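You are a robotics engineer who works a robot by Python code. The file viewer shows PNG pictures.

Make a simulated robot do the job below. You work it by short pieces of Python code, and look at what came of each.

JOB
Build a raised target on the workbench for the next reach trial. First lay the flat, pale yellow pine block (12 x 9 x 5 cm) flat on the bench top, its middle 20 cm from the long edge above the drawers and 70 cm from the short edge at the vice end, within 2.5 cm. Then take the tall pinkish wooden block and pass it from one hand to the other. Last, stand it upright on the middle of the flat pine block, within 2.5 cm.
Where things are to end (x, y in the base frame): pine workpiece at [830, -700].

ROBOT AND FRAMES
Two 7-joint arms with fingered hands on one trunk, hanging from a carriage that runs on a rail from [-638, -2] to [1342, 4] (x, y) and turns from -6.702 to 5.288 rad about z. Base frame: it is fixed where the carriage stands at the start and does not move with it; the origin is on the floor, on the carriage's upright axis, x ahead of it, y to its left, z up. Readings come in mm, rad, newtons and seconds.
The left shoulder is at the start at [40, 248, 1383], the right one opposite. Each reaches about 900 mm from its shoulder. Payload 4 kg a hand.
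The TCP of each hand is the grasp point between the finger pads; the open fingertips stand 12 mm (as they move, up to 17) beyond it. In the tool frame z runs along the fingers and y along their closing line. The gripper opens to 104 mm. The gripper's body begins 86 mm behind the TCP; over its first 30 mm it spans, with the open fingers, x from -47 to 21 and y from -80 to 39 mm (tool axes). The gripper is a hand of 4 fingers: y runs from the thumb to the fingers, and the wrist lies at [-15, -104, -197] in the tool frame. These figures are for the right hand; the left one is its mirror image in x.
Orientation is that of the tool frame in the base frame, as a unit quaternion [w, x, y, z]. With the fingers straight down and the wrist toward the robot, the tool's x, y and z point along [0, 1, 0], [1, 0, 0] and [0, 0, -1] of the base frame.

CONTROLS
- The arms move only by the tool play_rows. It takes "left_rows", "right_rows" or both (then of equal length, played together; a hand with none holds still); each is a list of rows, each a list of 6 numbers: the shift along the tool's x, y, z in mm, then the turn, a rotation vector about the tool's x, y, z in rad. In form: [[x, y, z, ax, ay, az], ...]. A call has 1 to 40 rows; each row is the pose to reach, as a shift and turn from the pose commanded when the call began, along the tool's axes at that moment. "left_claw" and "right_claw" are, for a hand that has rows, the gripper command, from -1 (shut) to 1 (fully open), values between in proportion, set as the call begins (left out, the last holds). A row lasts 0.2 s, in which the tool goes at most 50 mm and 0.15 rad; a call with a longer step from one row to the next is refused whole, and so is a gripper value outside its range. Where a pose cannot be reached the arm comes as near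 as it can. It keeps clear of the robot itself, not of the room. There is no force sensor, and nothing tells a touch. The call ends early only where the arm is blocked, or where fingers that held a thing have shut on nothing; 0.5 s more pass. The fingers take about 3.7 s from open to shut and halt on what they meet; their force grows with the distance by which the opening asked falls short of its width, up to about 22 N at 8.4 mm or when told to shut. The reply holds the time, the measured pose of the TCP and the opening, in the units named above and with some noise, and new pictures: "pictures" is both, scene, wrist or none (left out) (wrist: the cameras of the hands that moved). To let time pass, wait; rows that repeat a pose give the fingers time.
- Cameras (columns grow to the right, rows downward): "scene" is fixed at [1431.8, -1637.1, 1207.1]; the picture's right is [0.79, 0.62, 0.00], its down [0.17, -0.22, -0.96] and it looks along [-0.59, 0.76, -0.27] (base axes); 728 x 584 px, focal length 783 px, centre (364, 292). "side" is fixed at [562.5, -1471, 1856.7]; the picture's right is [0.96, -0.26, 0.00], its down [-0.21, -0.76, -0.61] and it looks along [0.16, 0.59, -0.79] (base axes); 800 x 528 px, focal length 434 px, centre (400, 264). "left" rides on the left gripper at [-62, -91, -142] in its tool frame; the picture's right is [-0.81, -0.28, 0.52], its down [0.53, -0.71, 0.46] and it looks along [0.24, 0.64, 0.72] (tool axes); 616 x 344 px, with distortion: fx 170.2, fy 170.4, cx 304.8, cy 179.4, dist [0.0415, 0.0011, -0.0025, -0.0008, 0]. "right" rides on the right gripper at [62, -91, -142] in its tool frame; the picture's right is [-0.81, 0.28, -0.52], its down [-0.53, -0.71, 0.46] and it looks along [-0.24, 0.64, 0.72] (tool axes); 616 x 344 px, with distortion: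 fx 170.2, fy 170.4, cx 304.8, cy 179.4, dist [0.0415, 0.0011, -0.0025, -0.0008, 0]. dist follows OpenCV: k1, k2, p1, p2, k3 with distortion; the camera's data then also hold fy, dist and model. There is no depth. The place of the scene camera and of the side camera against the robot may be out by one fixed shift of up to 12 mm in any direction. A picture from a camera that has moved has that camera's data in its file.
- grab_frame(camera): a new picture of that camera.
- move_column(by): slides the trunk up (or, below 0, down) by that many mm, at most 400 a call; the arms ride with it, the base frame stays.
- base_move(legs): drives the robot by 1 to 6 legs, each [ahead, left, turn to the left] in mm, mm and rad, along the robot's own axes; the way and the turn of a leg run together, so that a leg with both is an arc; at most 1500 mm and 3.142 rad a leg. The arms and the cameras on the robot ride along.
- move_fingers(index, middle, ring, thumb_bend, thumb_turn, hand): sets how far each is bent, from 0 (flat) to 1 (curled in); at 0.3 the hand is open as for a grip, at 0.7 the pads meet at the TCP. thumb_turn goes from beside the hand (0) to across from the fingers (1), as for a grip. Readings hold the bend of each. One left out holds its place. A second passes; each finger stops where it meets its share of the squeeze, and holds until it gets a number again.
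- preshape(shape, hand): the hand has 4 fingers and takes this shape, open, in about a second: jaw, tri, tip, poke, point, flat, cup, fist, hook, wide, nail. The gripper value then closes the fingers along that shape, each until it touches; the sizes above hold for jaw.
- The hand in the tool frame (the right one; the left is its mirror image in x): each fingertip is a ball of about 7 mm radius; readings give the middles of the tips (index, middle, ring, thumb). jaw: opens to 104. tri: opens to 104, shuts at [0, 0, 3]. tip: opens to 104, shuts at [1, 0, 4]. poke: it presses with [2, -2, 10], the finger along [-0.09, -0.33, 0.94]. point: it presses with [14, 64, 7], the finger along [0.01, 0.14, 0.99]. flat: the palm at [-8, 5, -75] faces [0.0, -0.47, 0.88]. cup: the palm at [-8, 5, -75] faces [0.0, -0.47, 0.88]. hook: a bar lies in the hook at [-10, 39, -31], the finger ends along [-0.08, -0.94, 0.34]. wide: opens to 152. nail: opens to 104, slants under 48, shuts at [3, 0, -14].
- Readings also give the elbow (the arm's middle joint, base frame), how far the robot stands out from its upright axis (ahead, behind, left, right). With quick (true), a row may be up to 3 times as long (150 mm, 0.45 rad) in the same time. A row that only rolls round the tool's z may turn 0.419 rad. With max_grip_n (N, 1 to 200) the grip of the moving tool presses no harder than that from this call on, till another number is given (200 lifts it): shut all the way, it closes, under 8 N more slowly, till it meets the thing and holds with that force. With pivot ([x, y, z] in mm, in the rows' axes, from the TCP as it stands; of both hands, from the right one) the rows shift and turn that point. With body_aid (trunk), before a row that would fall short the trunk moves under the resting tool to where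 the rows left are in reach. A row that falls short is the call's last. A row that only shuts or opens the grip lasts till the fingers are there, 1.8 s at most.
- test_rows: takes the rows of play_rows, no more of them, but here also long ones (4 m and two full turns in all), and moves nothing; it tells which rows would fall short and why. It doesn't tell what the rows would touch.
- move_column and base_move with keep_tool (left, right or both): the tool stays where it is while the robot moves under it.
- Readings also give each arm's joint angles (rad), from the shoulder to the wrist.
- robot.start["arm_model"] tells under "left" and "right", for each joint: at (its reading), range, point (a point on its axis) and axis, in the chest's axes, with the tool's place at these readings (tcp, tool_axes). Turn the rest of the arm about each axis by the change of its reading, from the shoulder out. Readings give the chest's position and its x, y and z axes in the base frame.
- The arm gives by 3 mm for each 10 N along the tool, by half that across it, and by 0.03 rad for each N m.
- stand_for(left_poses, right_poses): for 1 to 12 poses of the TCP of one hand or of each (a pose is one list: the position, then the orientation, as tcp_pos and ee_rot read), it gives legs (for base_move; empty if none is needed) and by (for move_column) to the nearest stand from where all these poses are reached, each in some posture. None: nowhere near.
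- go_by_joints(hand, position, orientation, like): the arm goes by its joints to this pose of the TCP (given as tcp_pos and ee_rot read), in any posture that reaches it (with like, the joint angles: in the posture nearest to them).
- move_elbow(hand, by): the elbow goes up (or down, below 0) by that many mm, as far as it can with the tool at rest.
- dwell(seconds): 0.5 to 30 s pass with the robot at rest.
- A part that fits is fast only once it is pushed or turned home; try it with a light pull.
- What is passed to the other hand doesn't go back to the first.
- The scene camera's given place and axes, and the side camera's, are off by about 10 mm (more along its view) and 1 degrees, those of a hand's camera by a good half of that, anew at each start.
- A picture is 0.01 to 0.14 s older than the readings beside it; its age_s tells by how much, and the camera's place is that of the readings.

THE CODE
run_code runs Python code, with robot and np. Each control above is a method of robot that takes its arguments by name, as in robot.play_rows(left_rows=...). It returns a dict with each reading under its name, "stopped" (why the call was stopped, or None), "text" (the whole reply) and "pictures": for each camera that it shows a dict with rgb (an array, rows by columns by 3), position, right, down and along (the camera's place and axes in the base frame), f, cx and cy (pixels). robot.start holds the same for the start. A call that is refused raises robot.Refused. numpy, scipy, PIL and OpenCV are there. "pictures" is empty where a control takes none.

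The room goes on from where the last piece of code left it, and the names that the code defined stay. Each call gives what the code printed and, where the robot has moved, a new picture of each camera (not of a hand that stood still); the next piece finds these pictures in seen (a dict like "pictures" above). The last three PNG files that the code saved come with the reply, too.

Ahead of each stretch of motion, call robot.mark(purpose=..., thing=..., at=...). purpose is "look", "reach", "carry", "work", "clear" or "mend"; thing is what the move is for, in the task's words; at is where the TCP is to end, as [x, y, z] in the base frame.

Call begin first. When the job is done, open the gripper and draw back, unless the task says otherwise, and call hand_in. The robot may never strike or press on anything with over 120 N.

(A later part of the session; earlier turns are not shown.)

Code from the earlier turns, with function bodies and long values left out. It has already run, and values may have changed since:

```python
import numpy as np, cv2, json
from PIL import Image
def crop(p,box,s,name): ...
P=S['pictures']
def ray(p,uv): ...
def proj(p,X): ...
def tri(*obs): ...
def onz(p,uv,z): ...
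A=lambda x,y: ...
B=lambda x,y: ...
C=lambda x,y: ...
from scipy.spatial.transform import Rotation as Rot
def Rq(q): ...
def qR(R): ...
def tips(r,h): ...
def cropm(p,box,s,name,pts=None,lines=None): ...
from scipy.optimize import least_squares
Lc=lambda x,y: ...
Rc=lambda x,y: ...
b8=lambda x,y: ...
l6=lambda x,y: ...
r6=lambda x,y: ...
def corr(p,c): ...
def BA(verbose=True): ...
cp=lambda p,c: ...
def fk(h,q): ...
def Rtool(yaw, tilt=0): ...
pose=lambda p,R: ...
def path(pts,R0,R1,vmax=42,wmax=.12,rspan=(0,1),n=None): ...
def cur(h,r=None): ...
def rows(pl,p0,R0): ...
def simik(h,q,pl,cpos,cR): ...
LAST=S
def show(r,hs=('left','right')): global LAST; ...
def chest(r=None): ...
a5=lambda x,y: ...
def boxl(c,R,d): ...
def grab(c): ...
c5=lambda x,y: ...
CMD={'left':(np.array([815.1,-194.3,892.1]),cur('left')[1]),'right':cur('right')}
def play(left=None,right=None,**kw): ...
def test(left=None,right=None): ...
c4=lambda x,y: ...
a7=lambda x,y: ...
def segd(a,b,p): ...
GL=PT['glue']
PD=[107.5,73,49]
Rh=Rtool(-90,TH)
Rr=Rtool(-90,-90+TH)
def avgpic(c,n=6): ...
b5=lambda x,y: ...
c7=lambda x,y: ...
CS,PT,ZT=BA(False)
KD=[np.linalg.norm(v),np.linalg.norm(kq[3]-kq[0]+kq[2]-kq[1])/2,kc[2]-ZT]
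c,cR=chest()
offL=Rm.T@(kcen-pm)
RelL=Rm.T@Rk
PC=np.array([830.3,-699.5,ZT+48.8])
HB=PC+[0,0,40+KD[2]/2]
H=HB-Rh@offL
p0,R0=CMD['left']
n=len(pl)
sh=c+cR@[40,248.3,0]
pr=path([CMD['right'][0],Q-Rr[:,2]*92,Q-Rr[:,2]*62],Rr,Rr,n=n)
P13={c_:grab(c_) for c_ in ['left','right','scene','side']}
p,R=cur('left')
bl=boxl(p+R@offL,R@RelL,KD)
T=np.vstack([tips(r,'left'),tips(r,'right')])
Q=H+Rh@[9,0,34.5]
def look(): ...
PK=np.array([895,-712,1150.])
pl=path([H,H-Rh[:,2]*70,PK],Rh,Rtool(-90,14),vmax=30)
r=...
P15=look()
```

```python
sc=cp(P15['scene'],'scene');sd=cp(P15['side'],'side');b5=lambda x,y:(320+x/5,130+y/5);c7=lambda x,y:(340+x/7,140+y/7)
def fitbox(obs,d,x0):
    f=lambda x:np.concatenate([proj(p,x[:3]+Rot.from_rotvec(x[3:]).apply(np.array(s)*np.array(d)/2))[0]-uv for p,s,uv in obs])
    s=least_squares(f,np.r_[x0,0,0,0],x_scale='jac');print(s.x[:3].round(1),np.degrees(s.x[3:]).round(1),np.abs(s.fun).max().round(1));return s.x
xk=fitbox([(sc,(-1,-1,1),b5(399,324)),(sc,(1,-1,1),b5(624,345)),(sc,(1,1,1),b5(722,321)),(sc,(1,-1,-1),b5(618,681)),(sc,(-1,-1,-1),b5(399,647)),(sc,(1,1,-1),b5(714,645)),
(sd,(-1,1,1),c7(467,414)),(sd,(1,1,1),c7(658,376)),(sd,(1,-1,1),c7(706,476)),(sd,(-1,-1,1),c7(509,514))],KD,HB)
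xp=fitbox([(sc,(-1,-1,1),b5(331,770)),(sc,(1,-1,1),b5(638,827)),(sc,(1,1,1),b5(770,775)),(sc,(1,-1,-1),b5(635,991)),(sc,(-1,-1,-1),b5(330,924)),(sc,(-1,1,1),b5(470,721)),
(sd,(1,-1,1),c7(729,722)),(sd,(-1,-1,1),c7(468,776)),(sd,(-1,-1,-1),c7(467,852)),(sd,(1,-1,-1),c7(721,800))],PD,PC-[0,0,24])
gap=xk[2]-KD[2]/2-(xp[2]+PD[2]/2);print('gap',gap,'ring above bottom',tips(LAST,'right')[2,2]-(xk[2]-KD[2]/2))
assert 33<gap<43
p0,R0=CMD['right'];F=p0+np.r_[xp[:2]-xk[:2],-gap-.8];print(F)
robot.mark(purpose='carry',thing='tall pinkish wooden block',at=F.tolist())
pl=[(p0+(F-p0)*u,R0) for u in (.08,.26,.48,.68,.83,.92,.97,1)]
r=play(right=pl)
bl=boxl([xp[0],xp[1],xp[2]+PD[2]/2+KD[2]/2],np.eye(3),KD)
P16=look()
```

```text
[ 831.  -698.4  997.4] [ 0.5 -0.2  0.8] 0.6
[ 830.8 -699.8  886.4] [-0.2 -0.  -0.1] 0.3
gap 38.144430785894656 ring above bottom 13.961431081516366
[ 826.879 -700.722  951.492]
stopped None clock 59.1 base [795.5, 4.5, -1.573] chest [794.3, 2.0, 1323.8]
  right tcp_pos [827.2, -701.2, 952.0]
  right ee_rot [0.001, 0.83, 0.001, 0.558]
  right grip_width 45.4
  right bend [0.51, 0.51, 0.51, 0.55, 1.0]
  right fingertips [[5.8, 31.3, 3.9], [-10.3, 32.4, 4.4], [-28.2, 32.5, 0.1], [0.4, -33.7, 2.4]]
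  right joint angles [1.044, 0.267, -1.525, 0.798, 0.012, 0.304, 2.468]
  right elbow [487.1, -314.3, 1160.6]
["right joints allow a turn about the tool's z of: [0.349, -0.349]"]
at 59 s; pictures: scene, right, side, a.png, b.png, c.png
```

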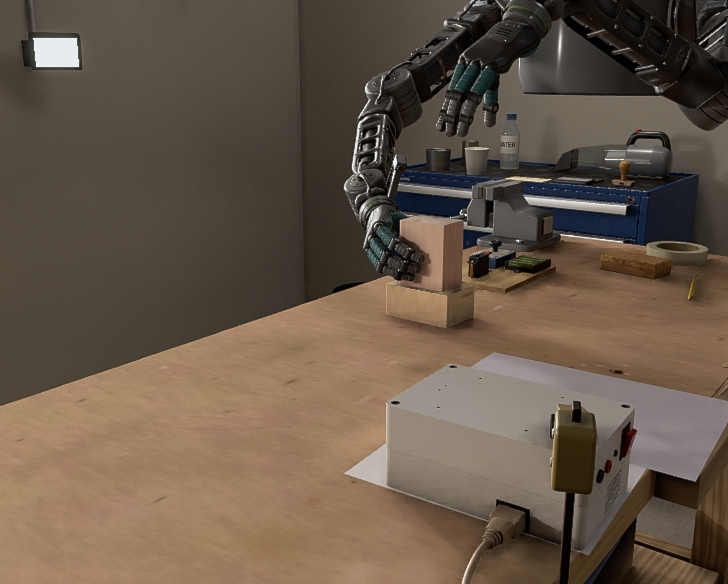

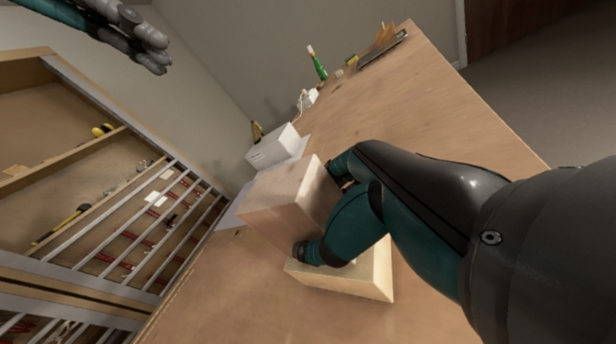

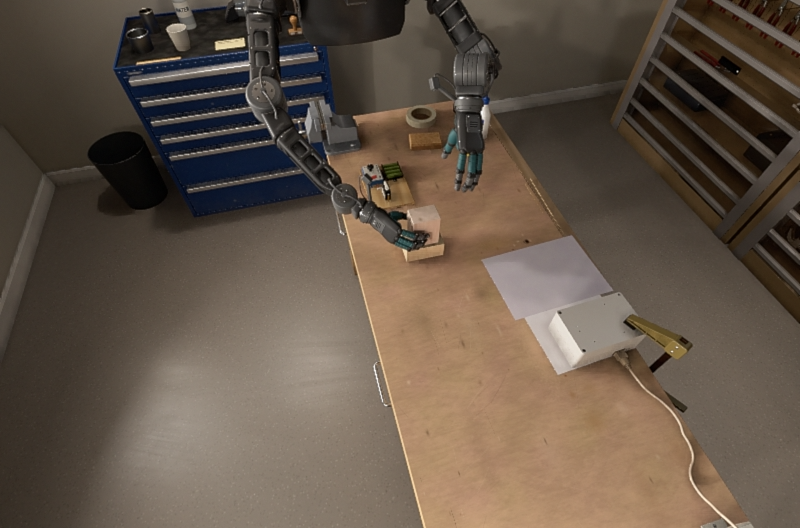

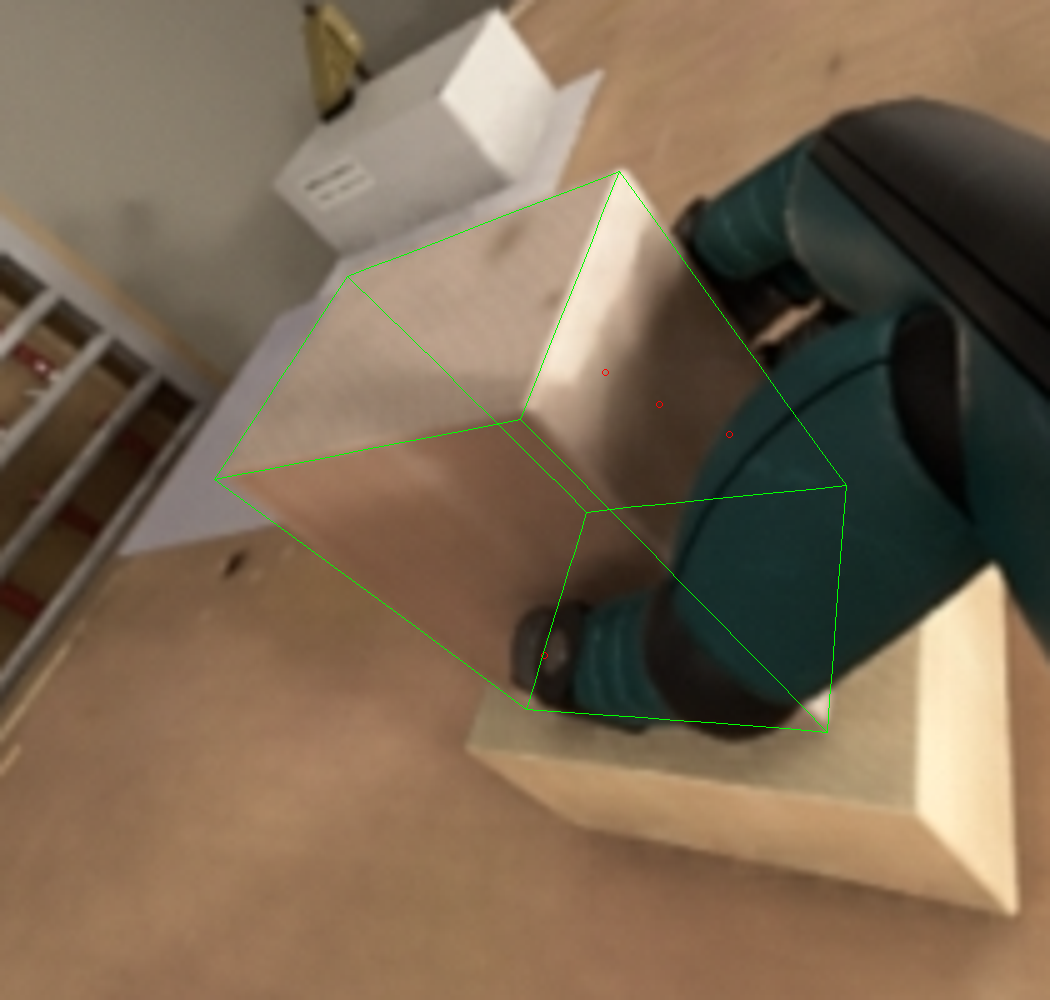

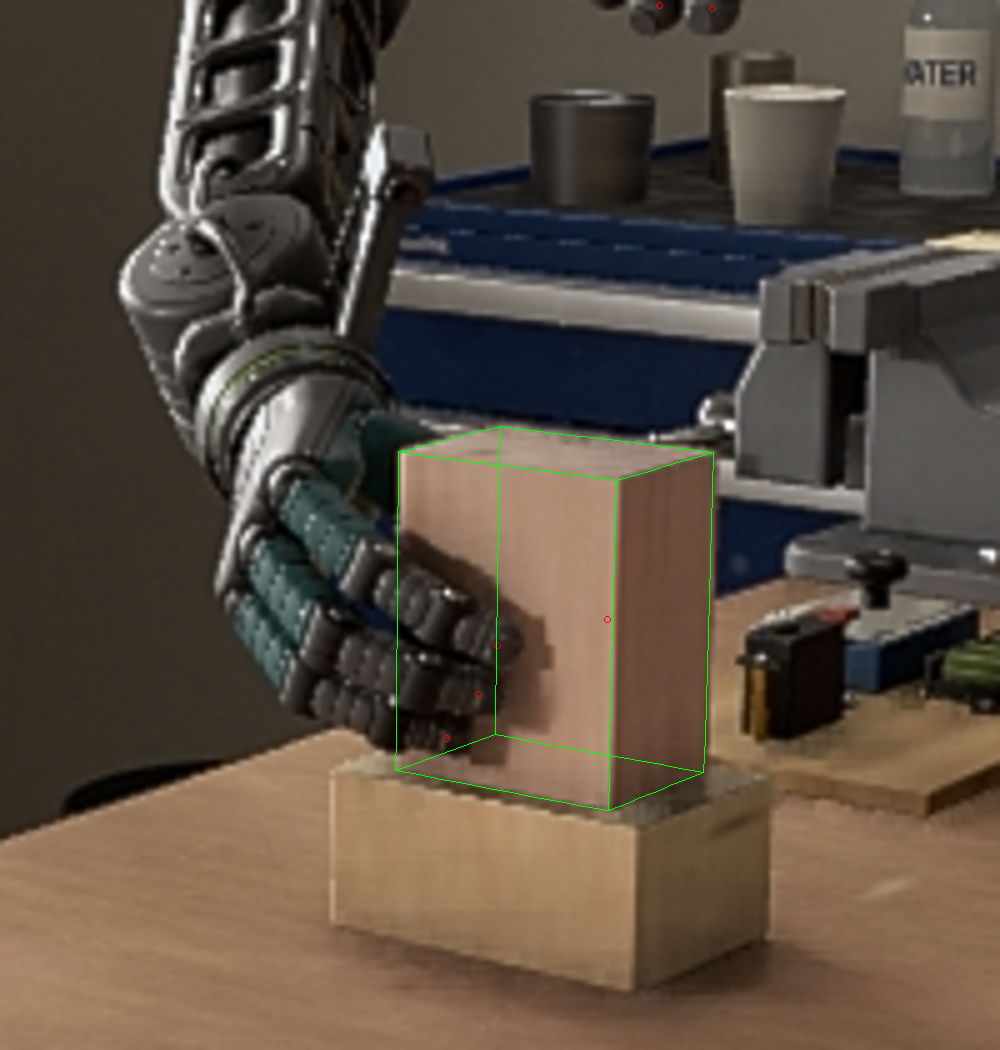

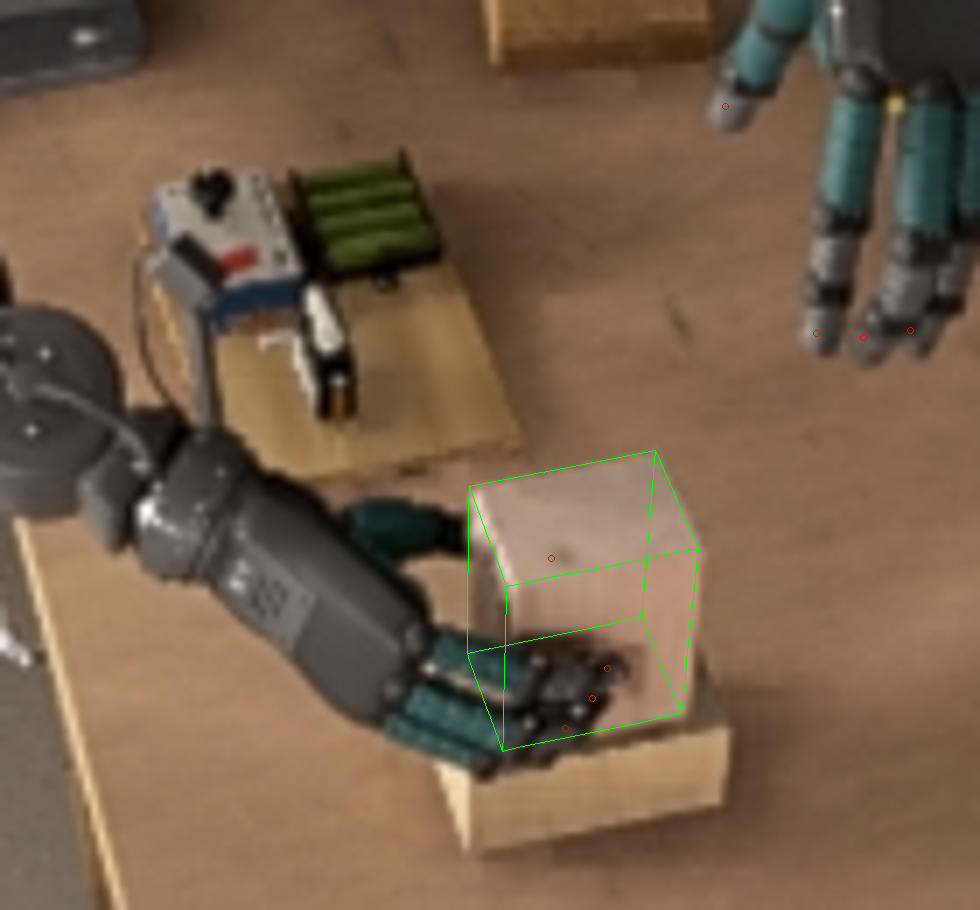

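```python
E=F-Rr[:,2]*165+[0,10,35]
robot.mark(purpose='clear',thing='tall pinkish wooden block',at=E.tolist())
r=play(right=[CMD['right']],right_claw=.5)
if r['right_grip_width']>66:
    r=play(right=path([F,F-Rr[:,2]*95,E],Rr,Rr,vmax=30),right_claw=1)
bl=bl+boxl([830,-700,xp[2]],np.eye(3),PD)
P17=look()
```

```text
stopped None clock 60.3 base [795.5, 4.5, -1.573] chest [794.4, 1.8, 1323.7]
  right tcp_pos [826.9, -701.3, 952.1]
  right ee_rot [0.001, 0.83, 0.001, 0.558]
  right grip_width 79.4
  right bend [0.4, 0.4, 0.4, 0.39, 0.99]
  right fingertips [[6.1, 45.3, 3.8], [-10.4, 46.6, 3.6], [-27.6, 45.7, 0.3], [-0.1, -47.6, 3.4]]
  right joint angles [1.044, 0.269, -1.525, 0.799, 0.012, 0.302, 2.468]
  right elbow [488.1, -315.2, 1164.4]
["right joints allow a turn about the tool's z of: [0.349, -0.349]"]
stopped None clock 62.4 base [795.5, 4.5, -1.573] chest [794.4, 1.9, 1323.7]
  right tcp_pos [674.4, -691.2, 1047.8]
  right ee_rot [0.001, 0.83, 0.001, 0.558]
  right grip_width 97.7
  right bend [0.31, 0.3, 0.3, 0.34, 0.97]
  right fingertips [[5.9, 57.5, 3.1], [-11.7, 58.6, 4.2], [-28.2, 59.1, 1.1], [1.1, -58.4, 1.4]]
  right joint angles [1.262, 0.721, -1.681, 1.199, 0.023, 0.358, 2.641]
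  right elbow [354.4, -285.4, 1241.9]
["right joints allow a turn about the tool's z of: [0.524, -0.873]"]
at 63 s; pictures: scene, right, side, a.png, b.png, c.png
```

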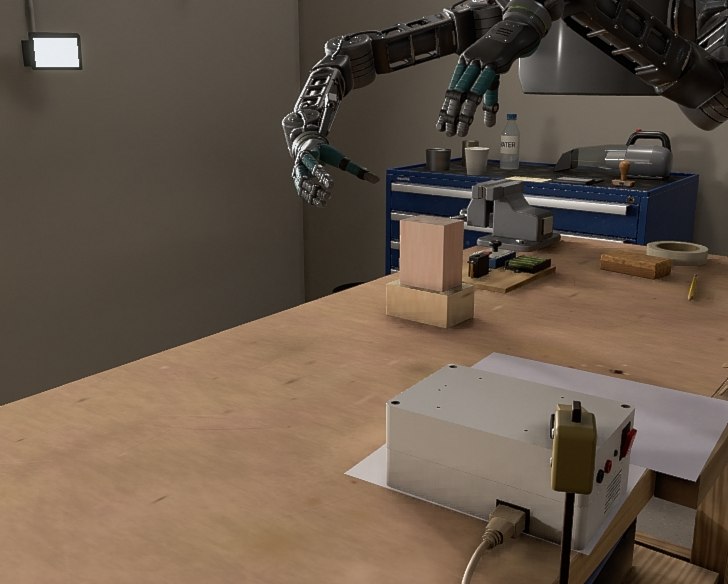

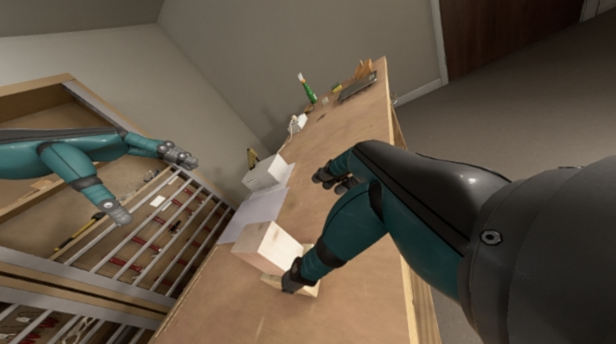

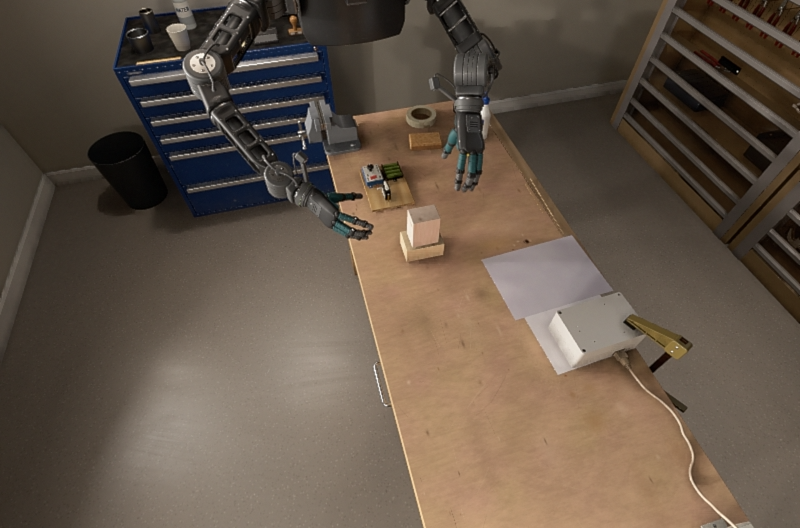

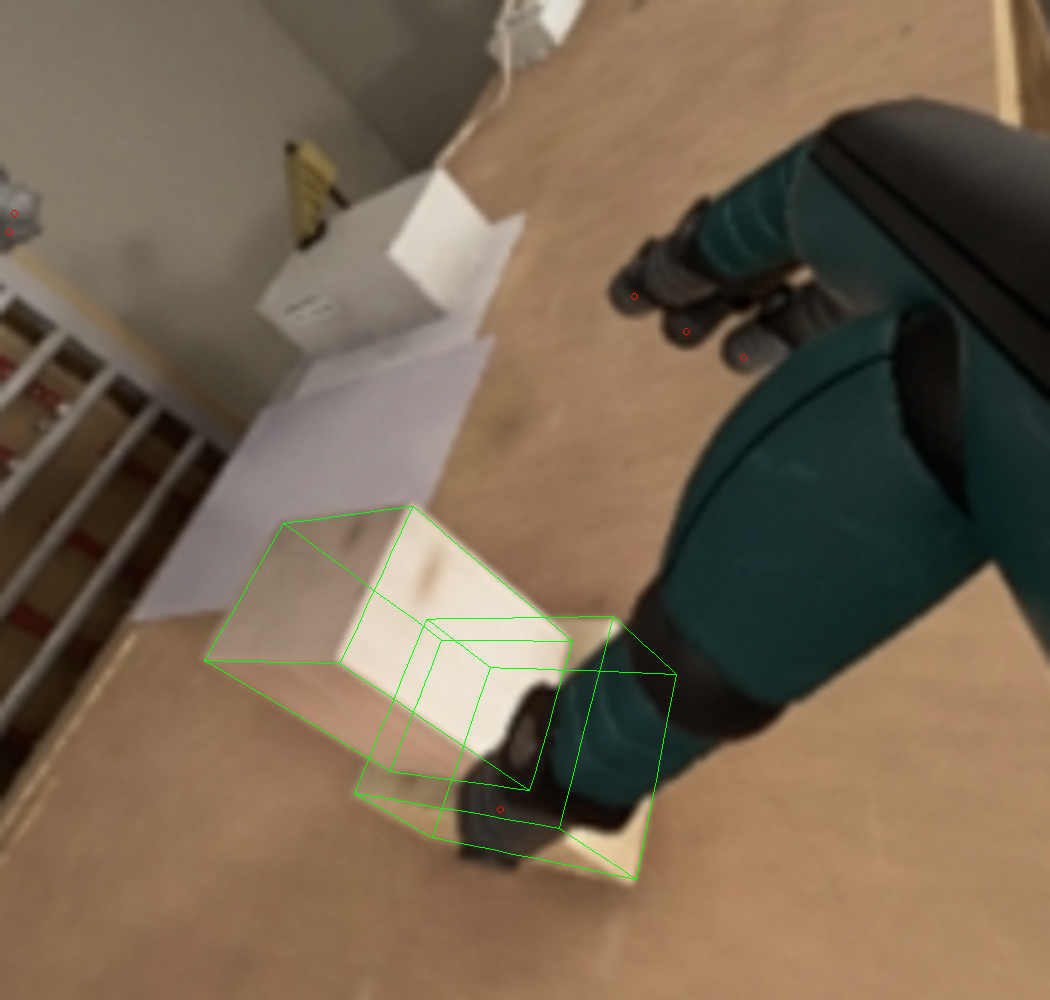

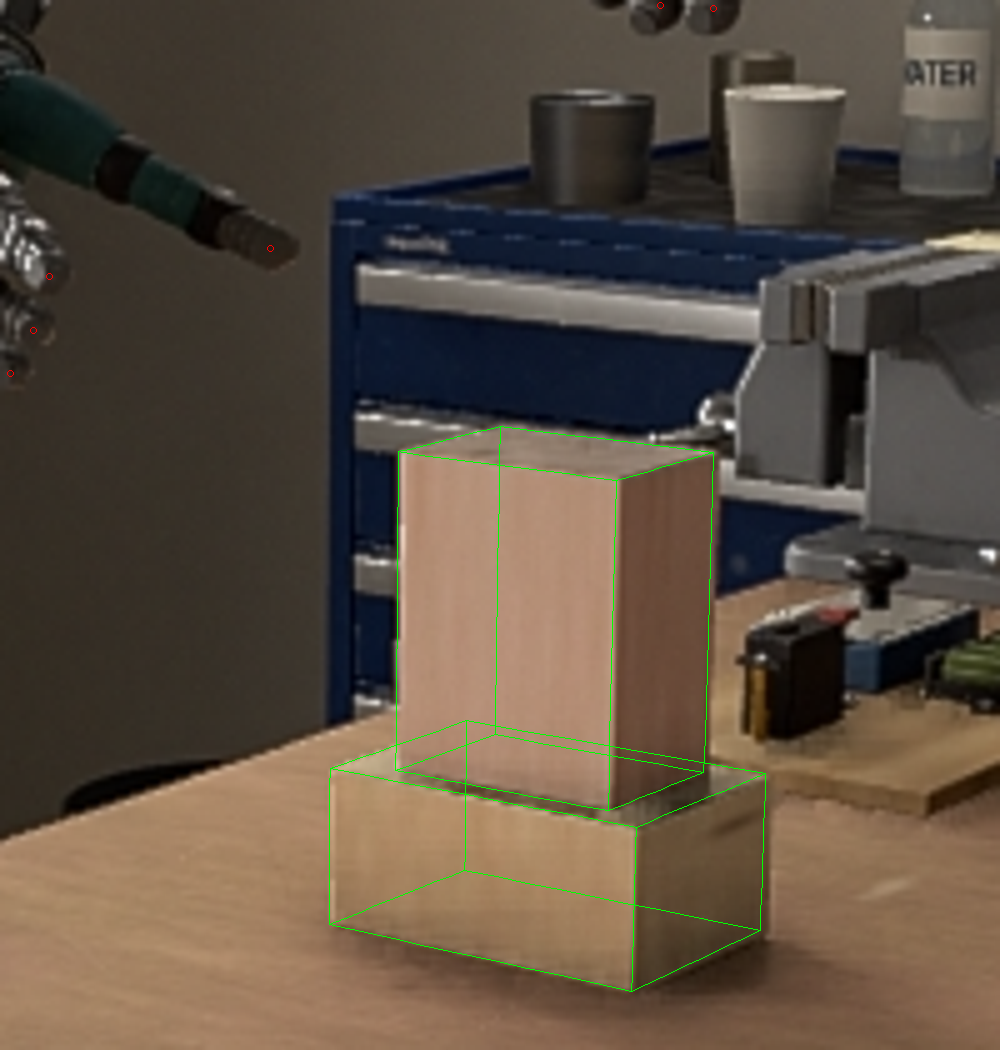

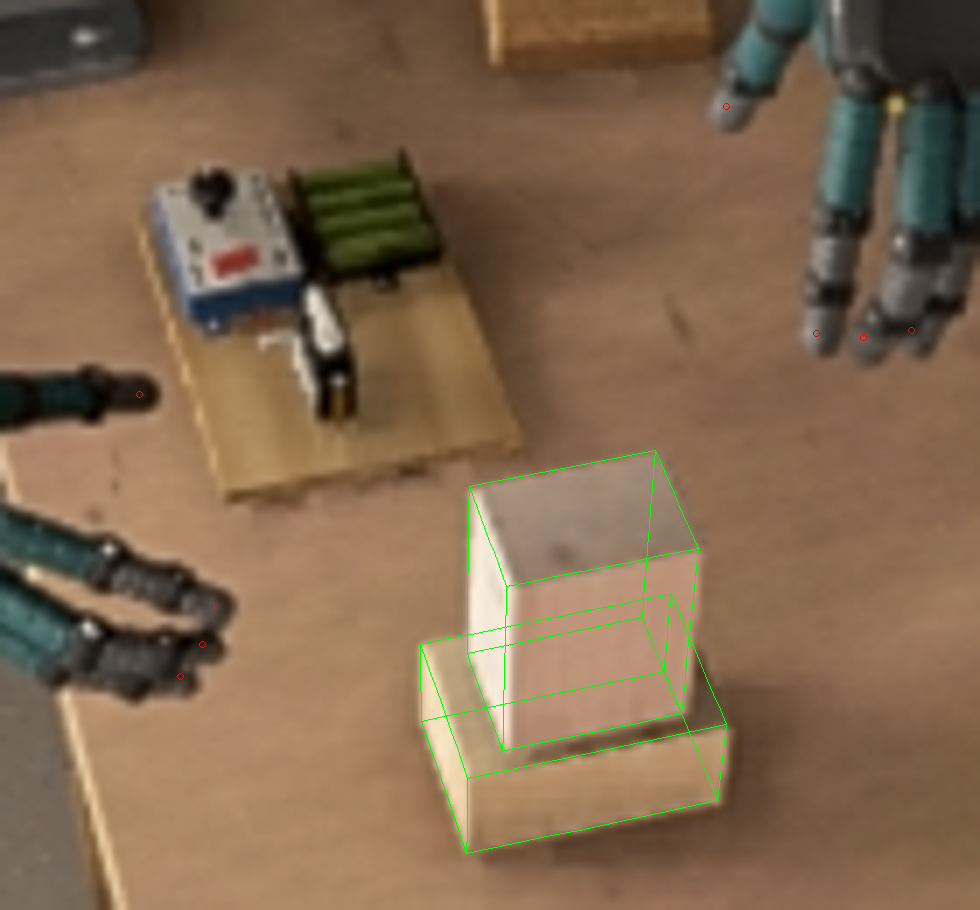

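```python
sd=cp(P17['side'],'side')
print('long edge',[onz(sd,uv,ZT).round() for uv in [c7(131,975),(423.7,527)]],'short edge',[onz(sd,B(*uv),ZT).round() for uv in [(385,216),(900,135)]],'corner',PT['corner'])
ims=[Image.fromarray(np.asarray(q['side']['rgb']).astype(np.uint8)).crop((290,80,640,330)).resize((1050,750),Image.BICUBIC) for q in (P,P17)]
ims[0].save('a.png');ims[1].save('b.png')
```

```text
long edge [array([ 632., -760.,  862.]), array([  636., -1373.,   862.])] short edge [array([768.,  -1., 862.]), array([1115.,   -1.,  862.])] corner [632.708   1.07  861.639]
at 63 s; pictures: a.png, b.png
```

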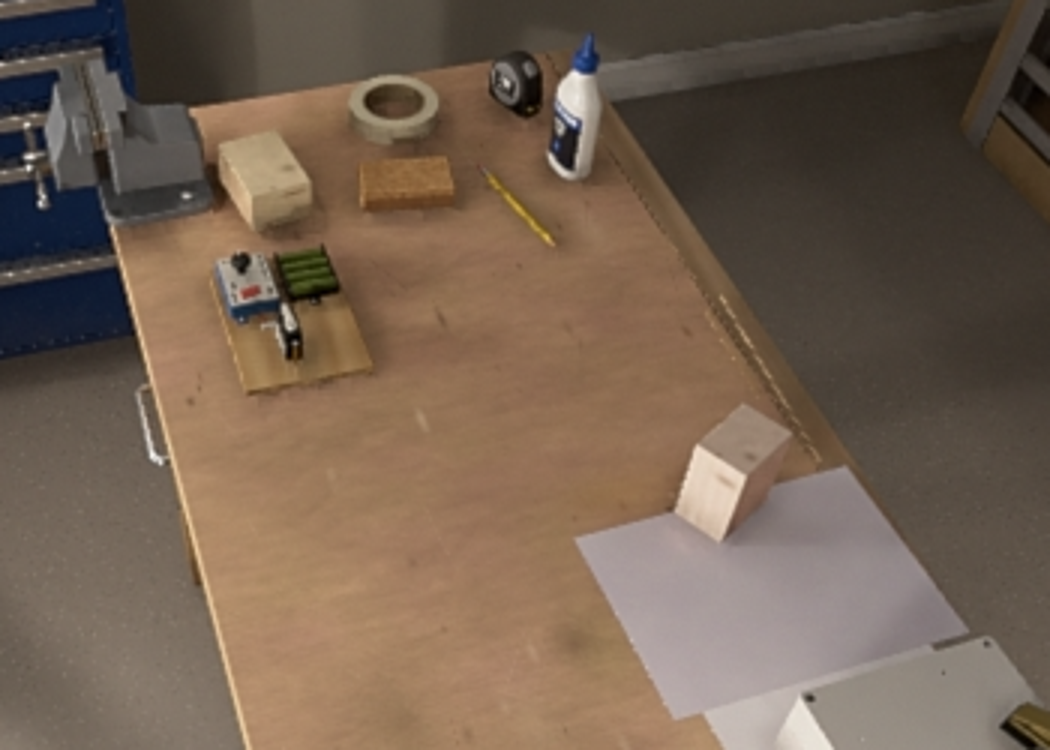

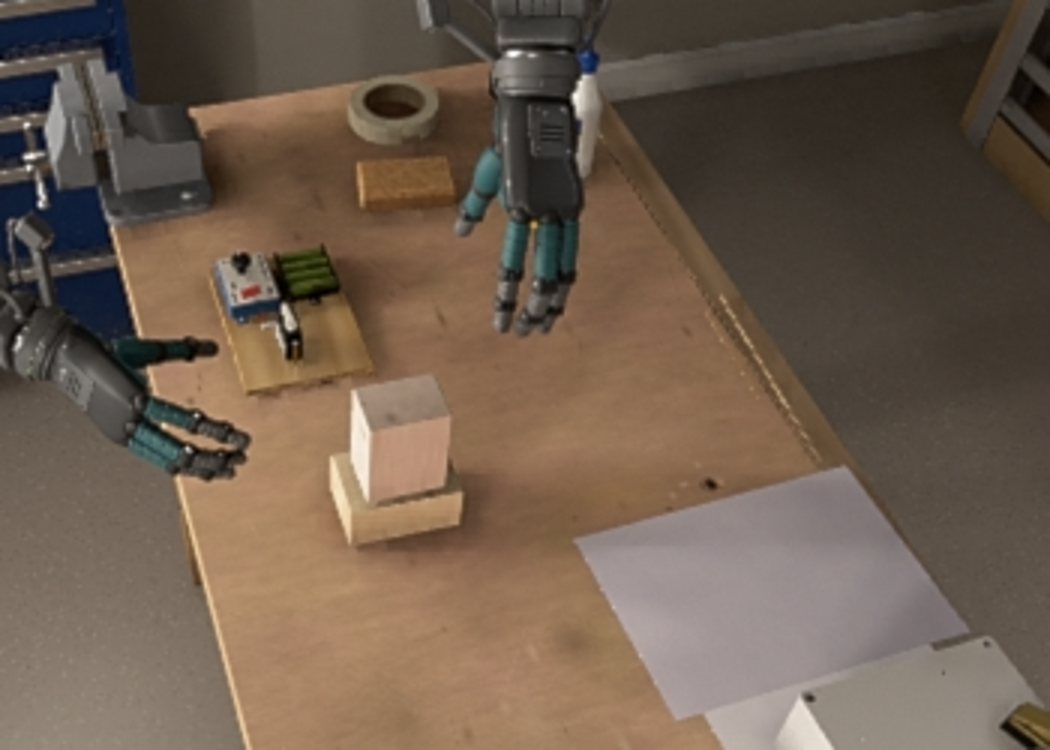

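Request:
hand_in()

```text
Handed in.
```

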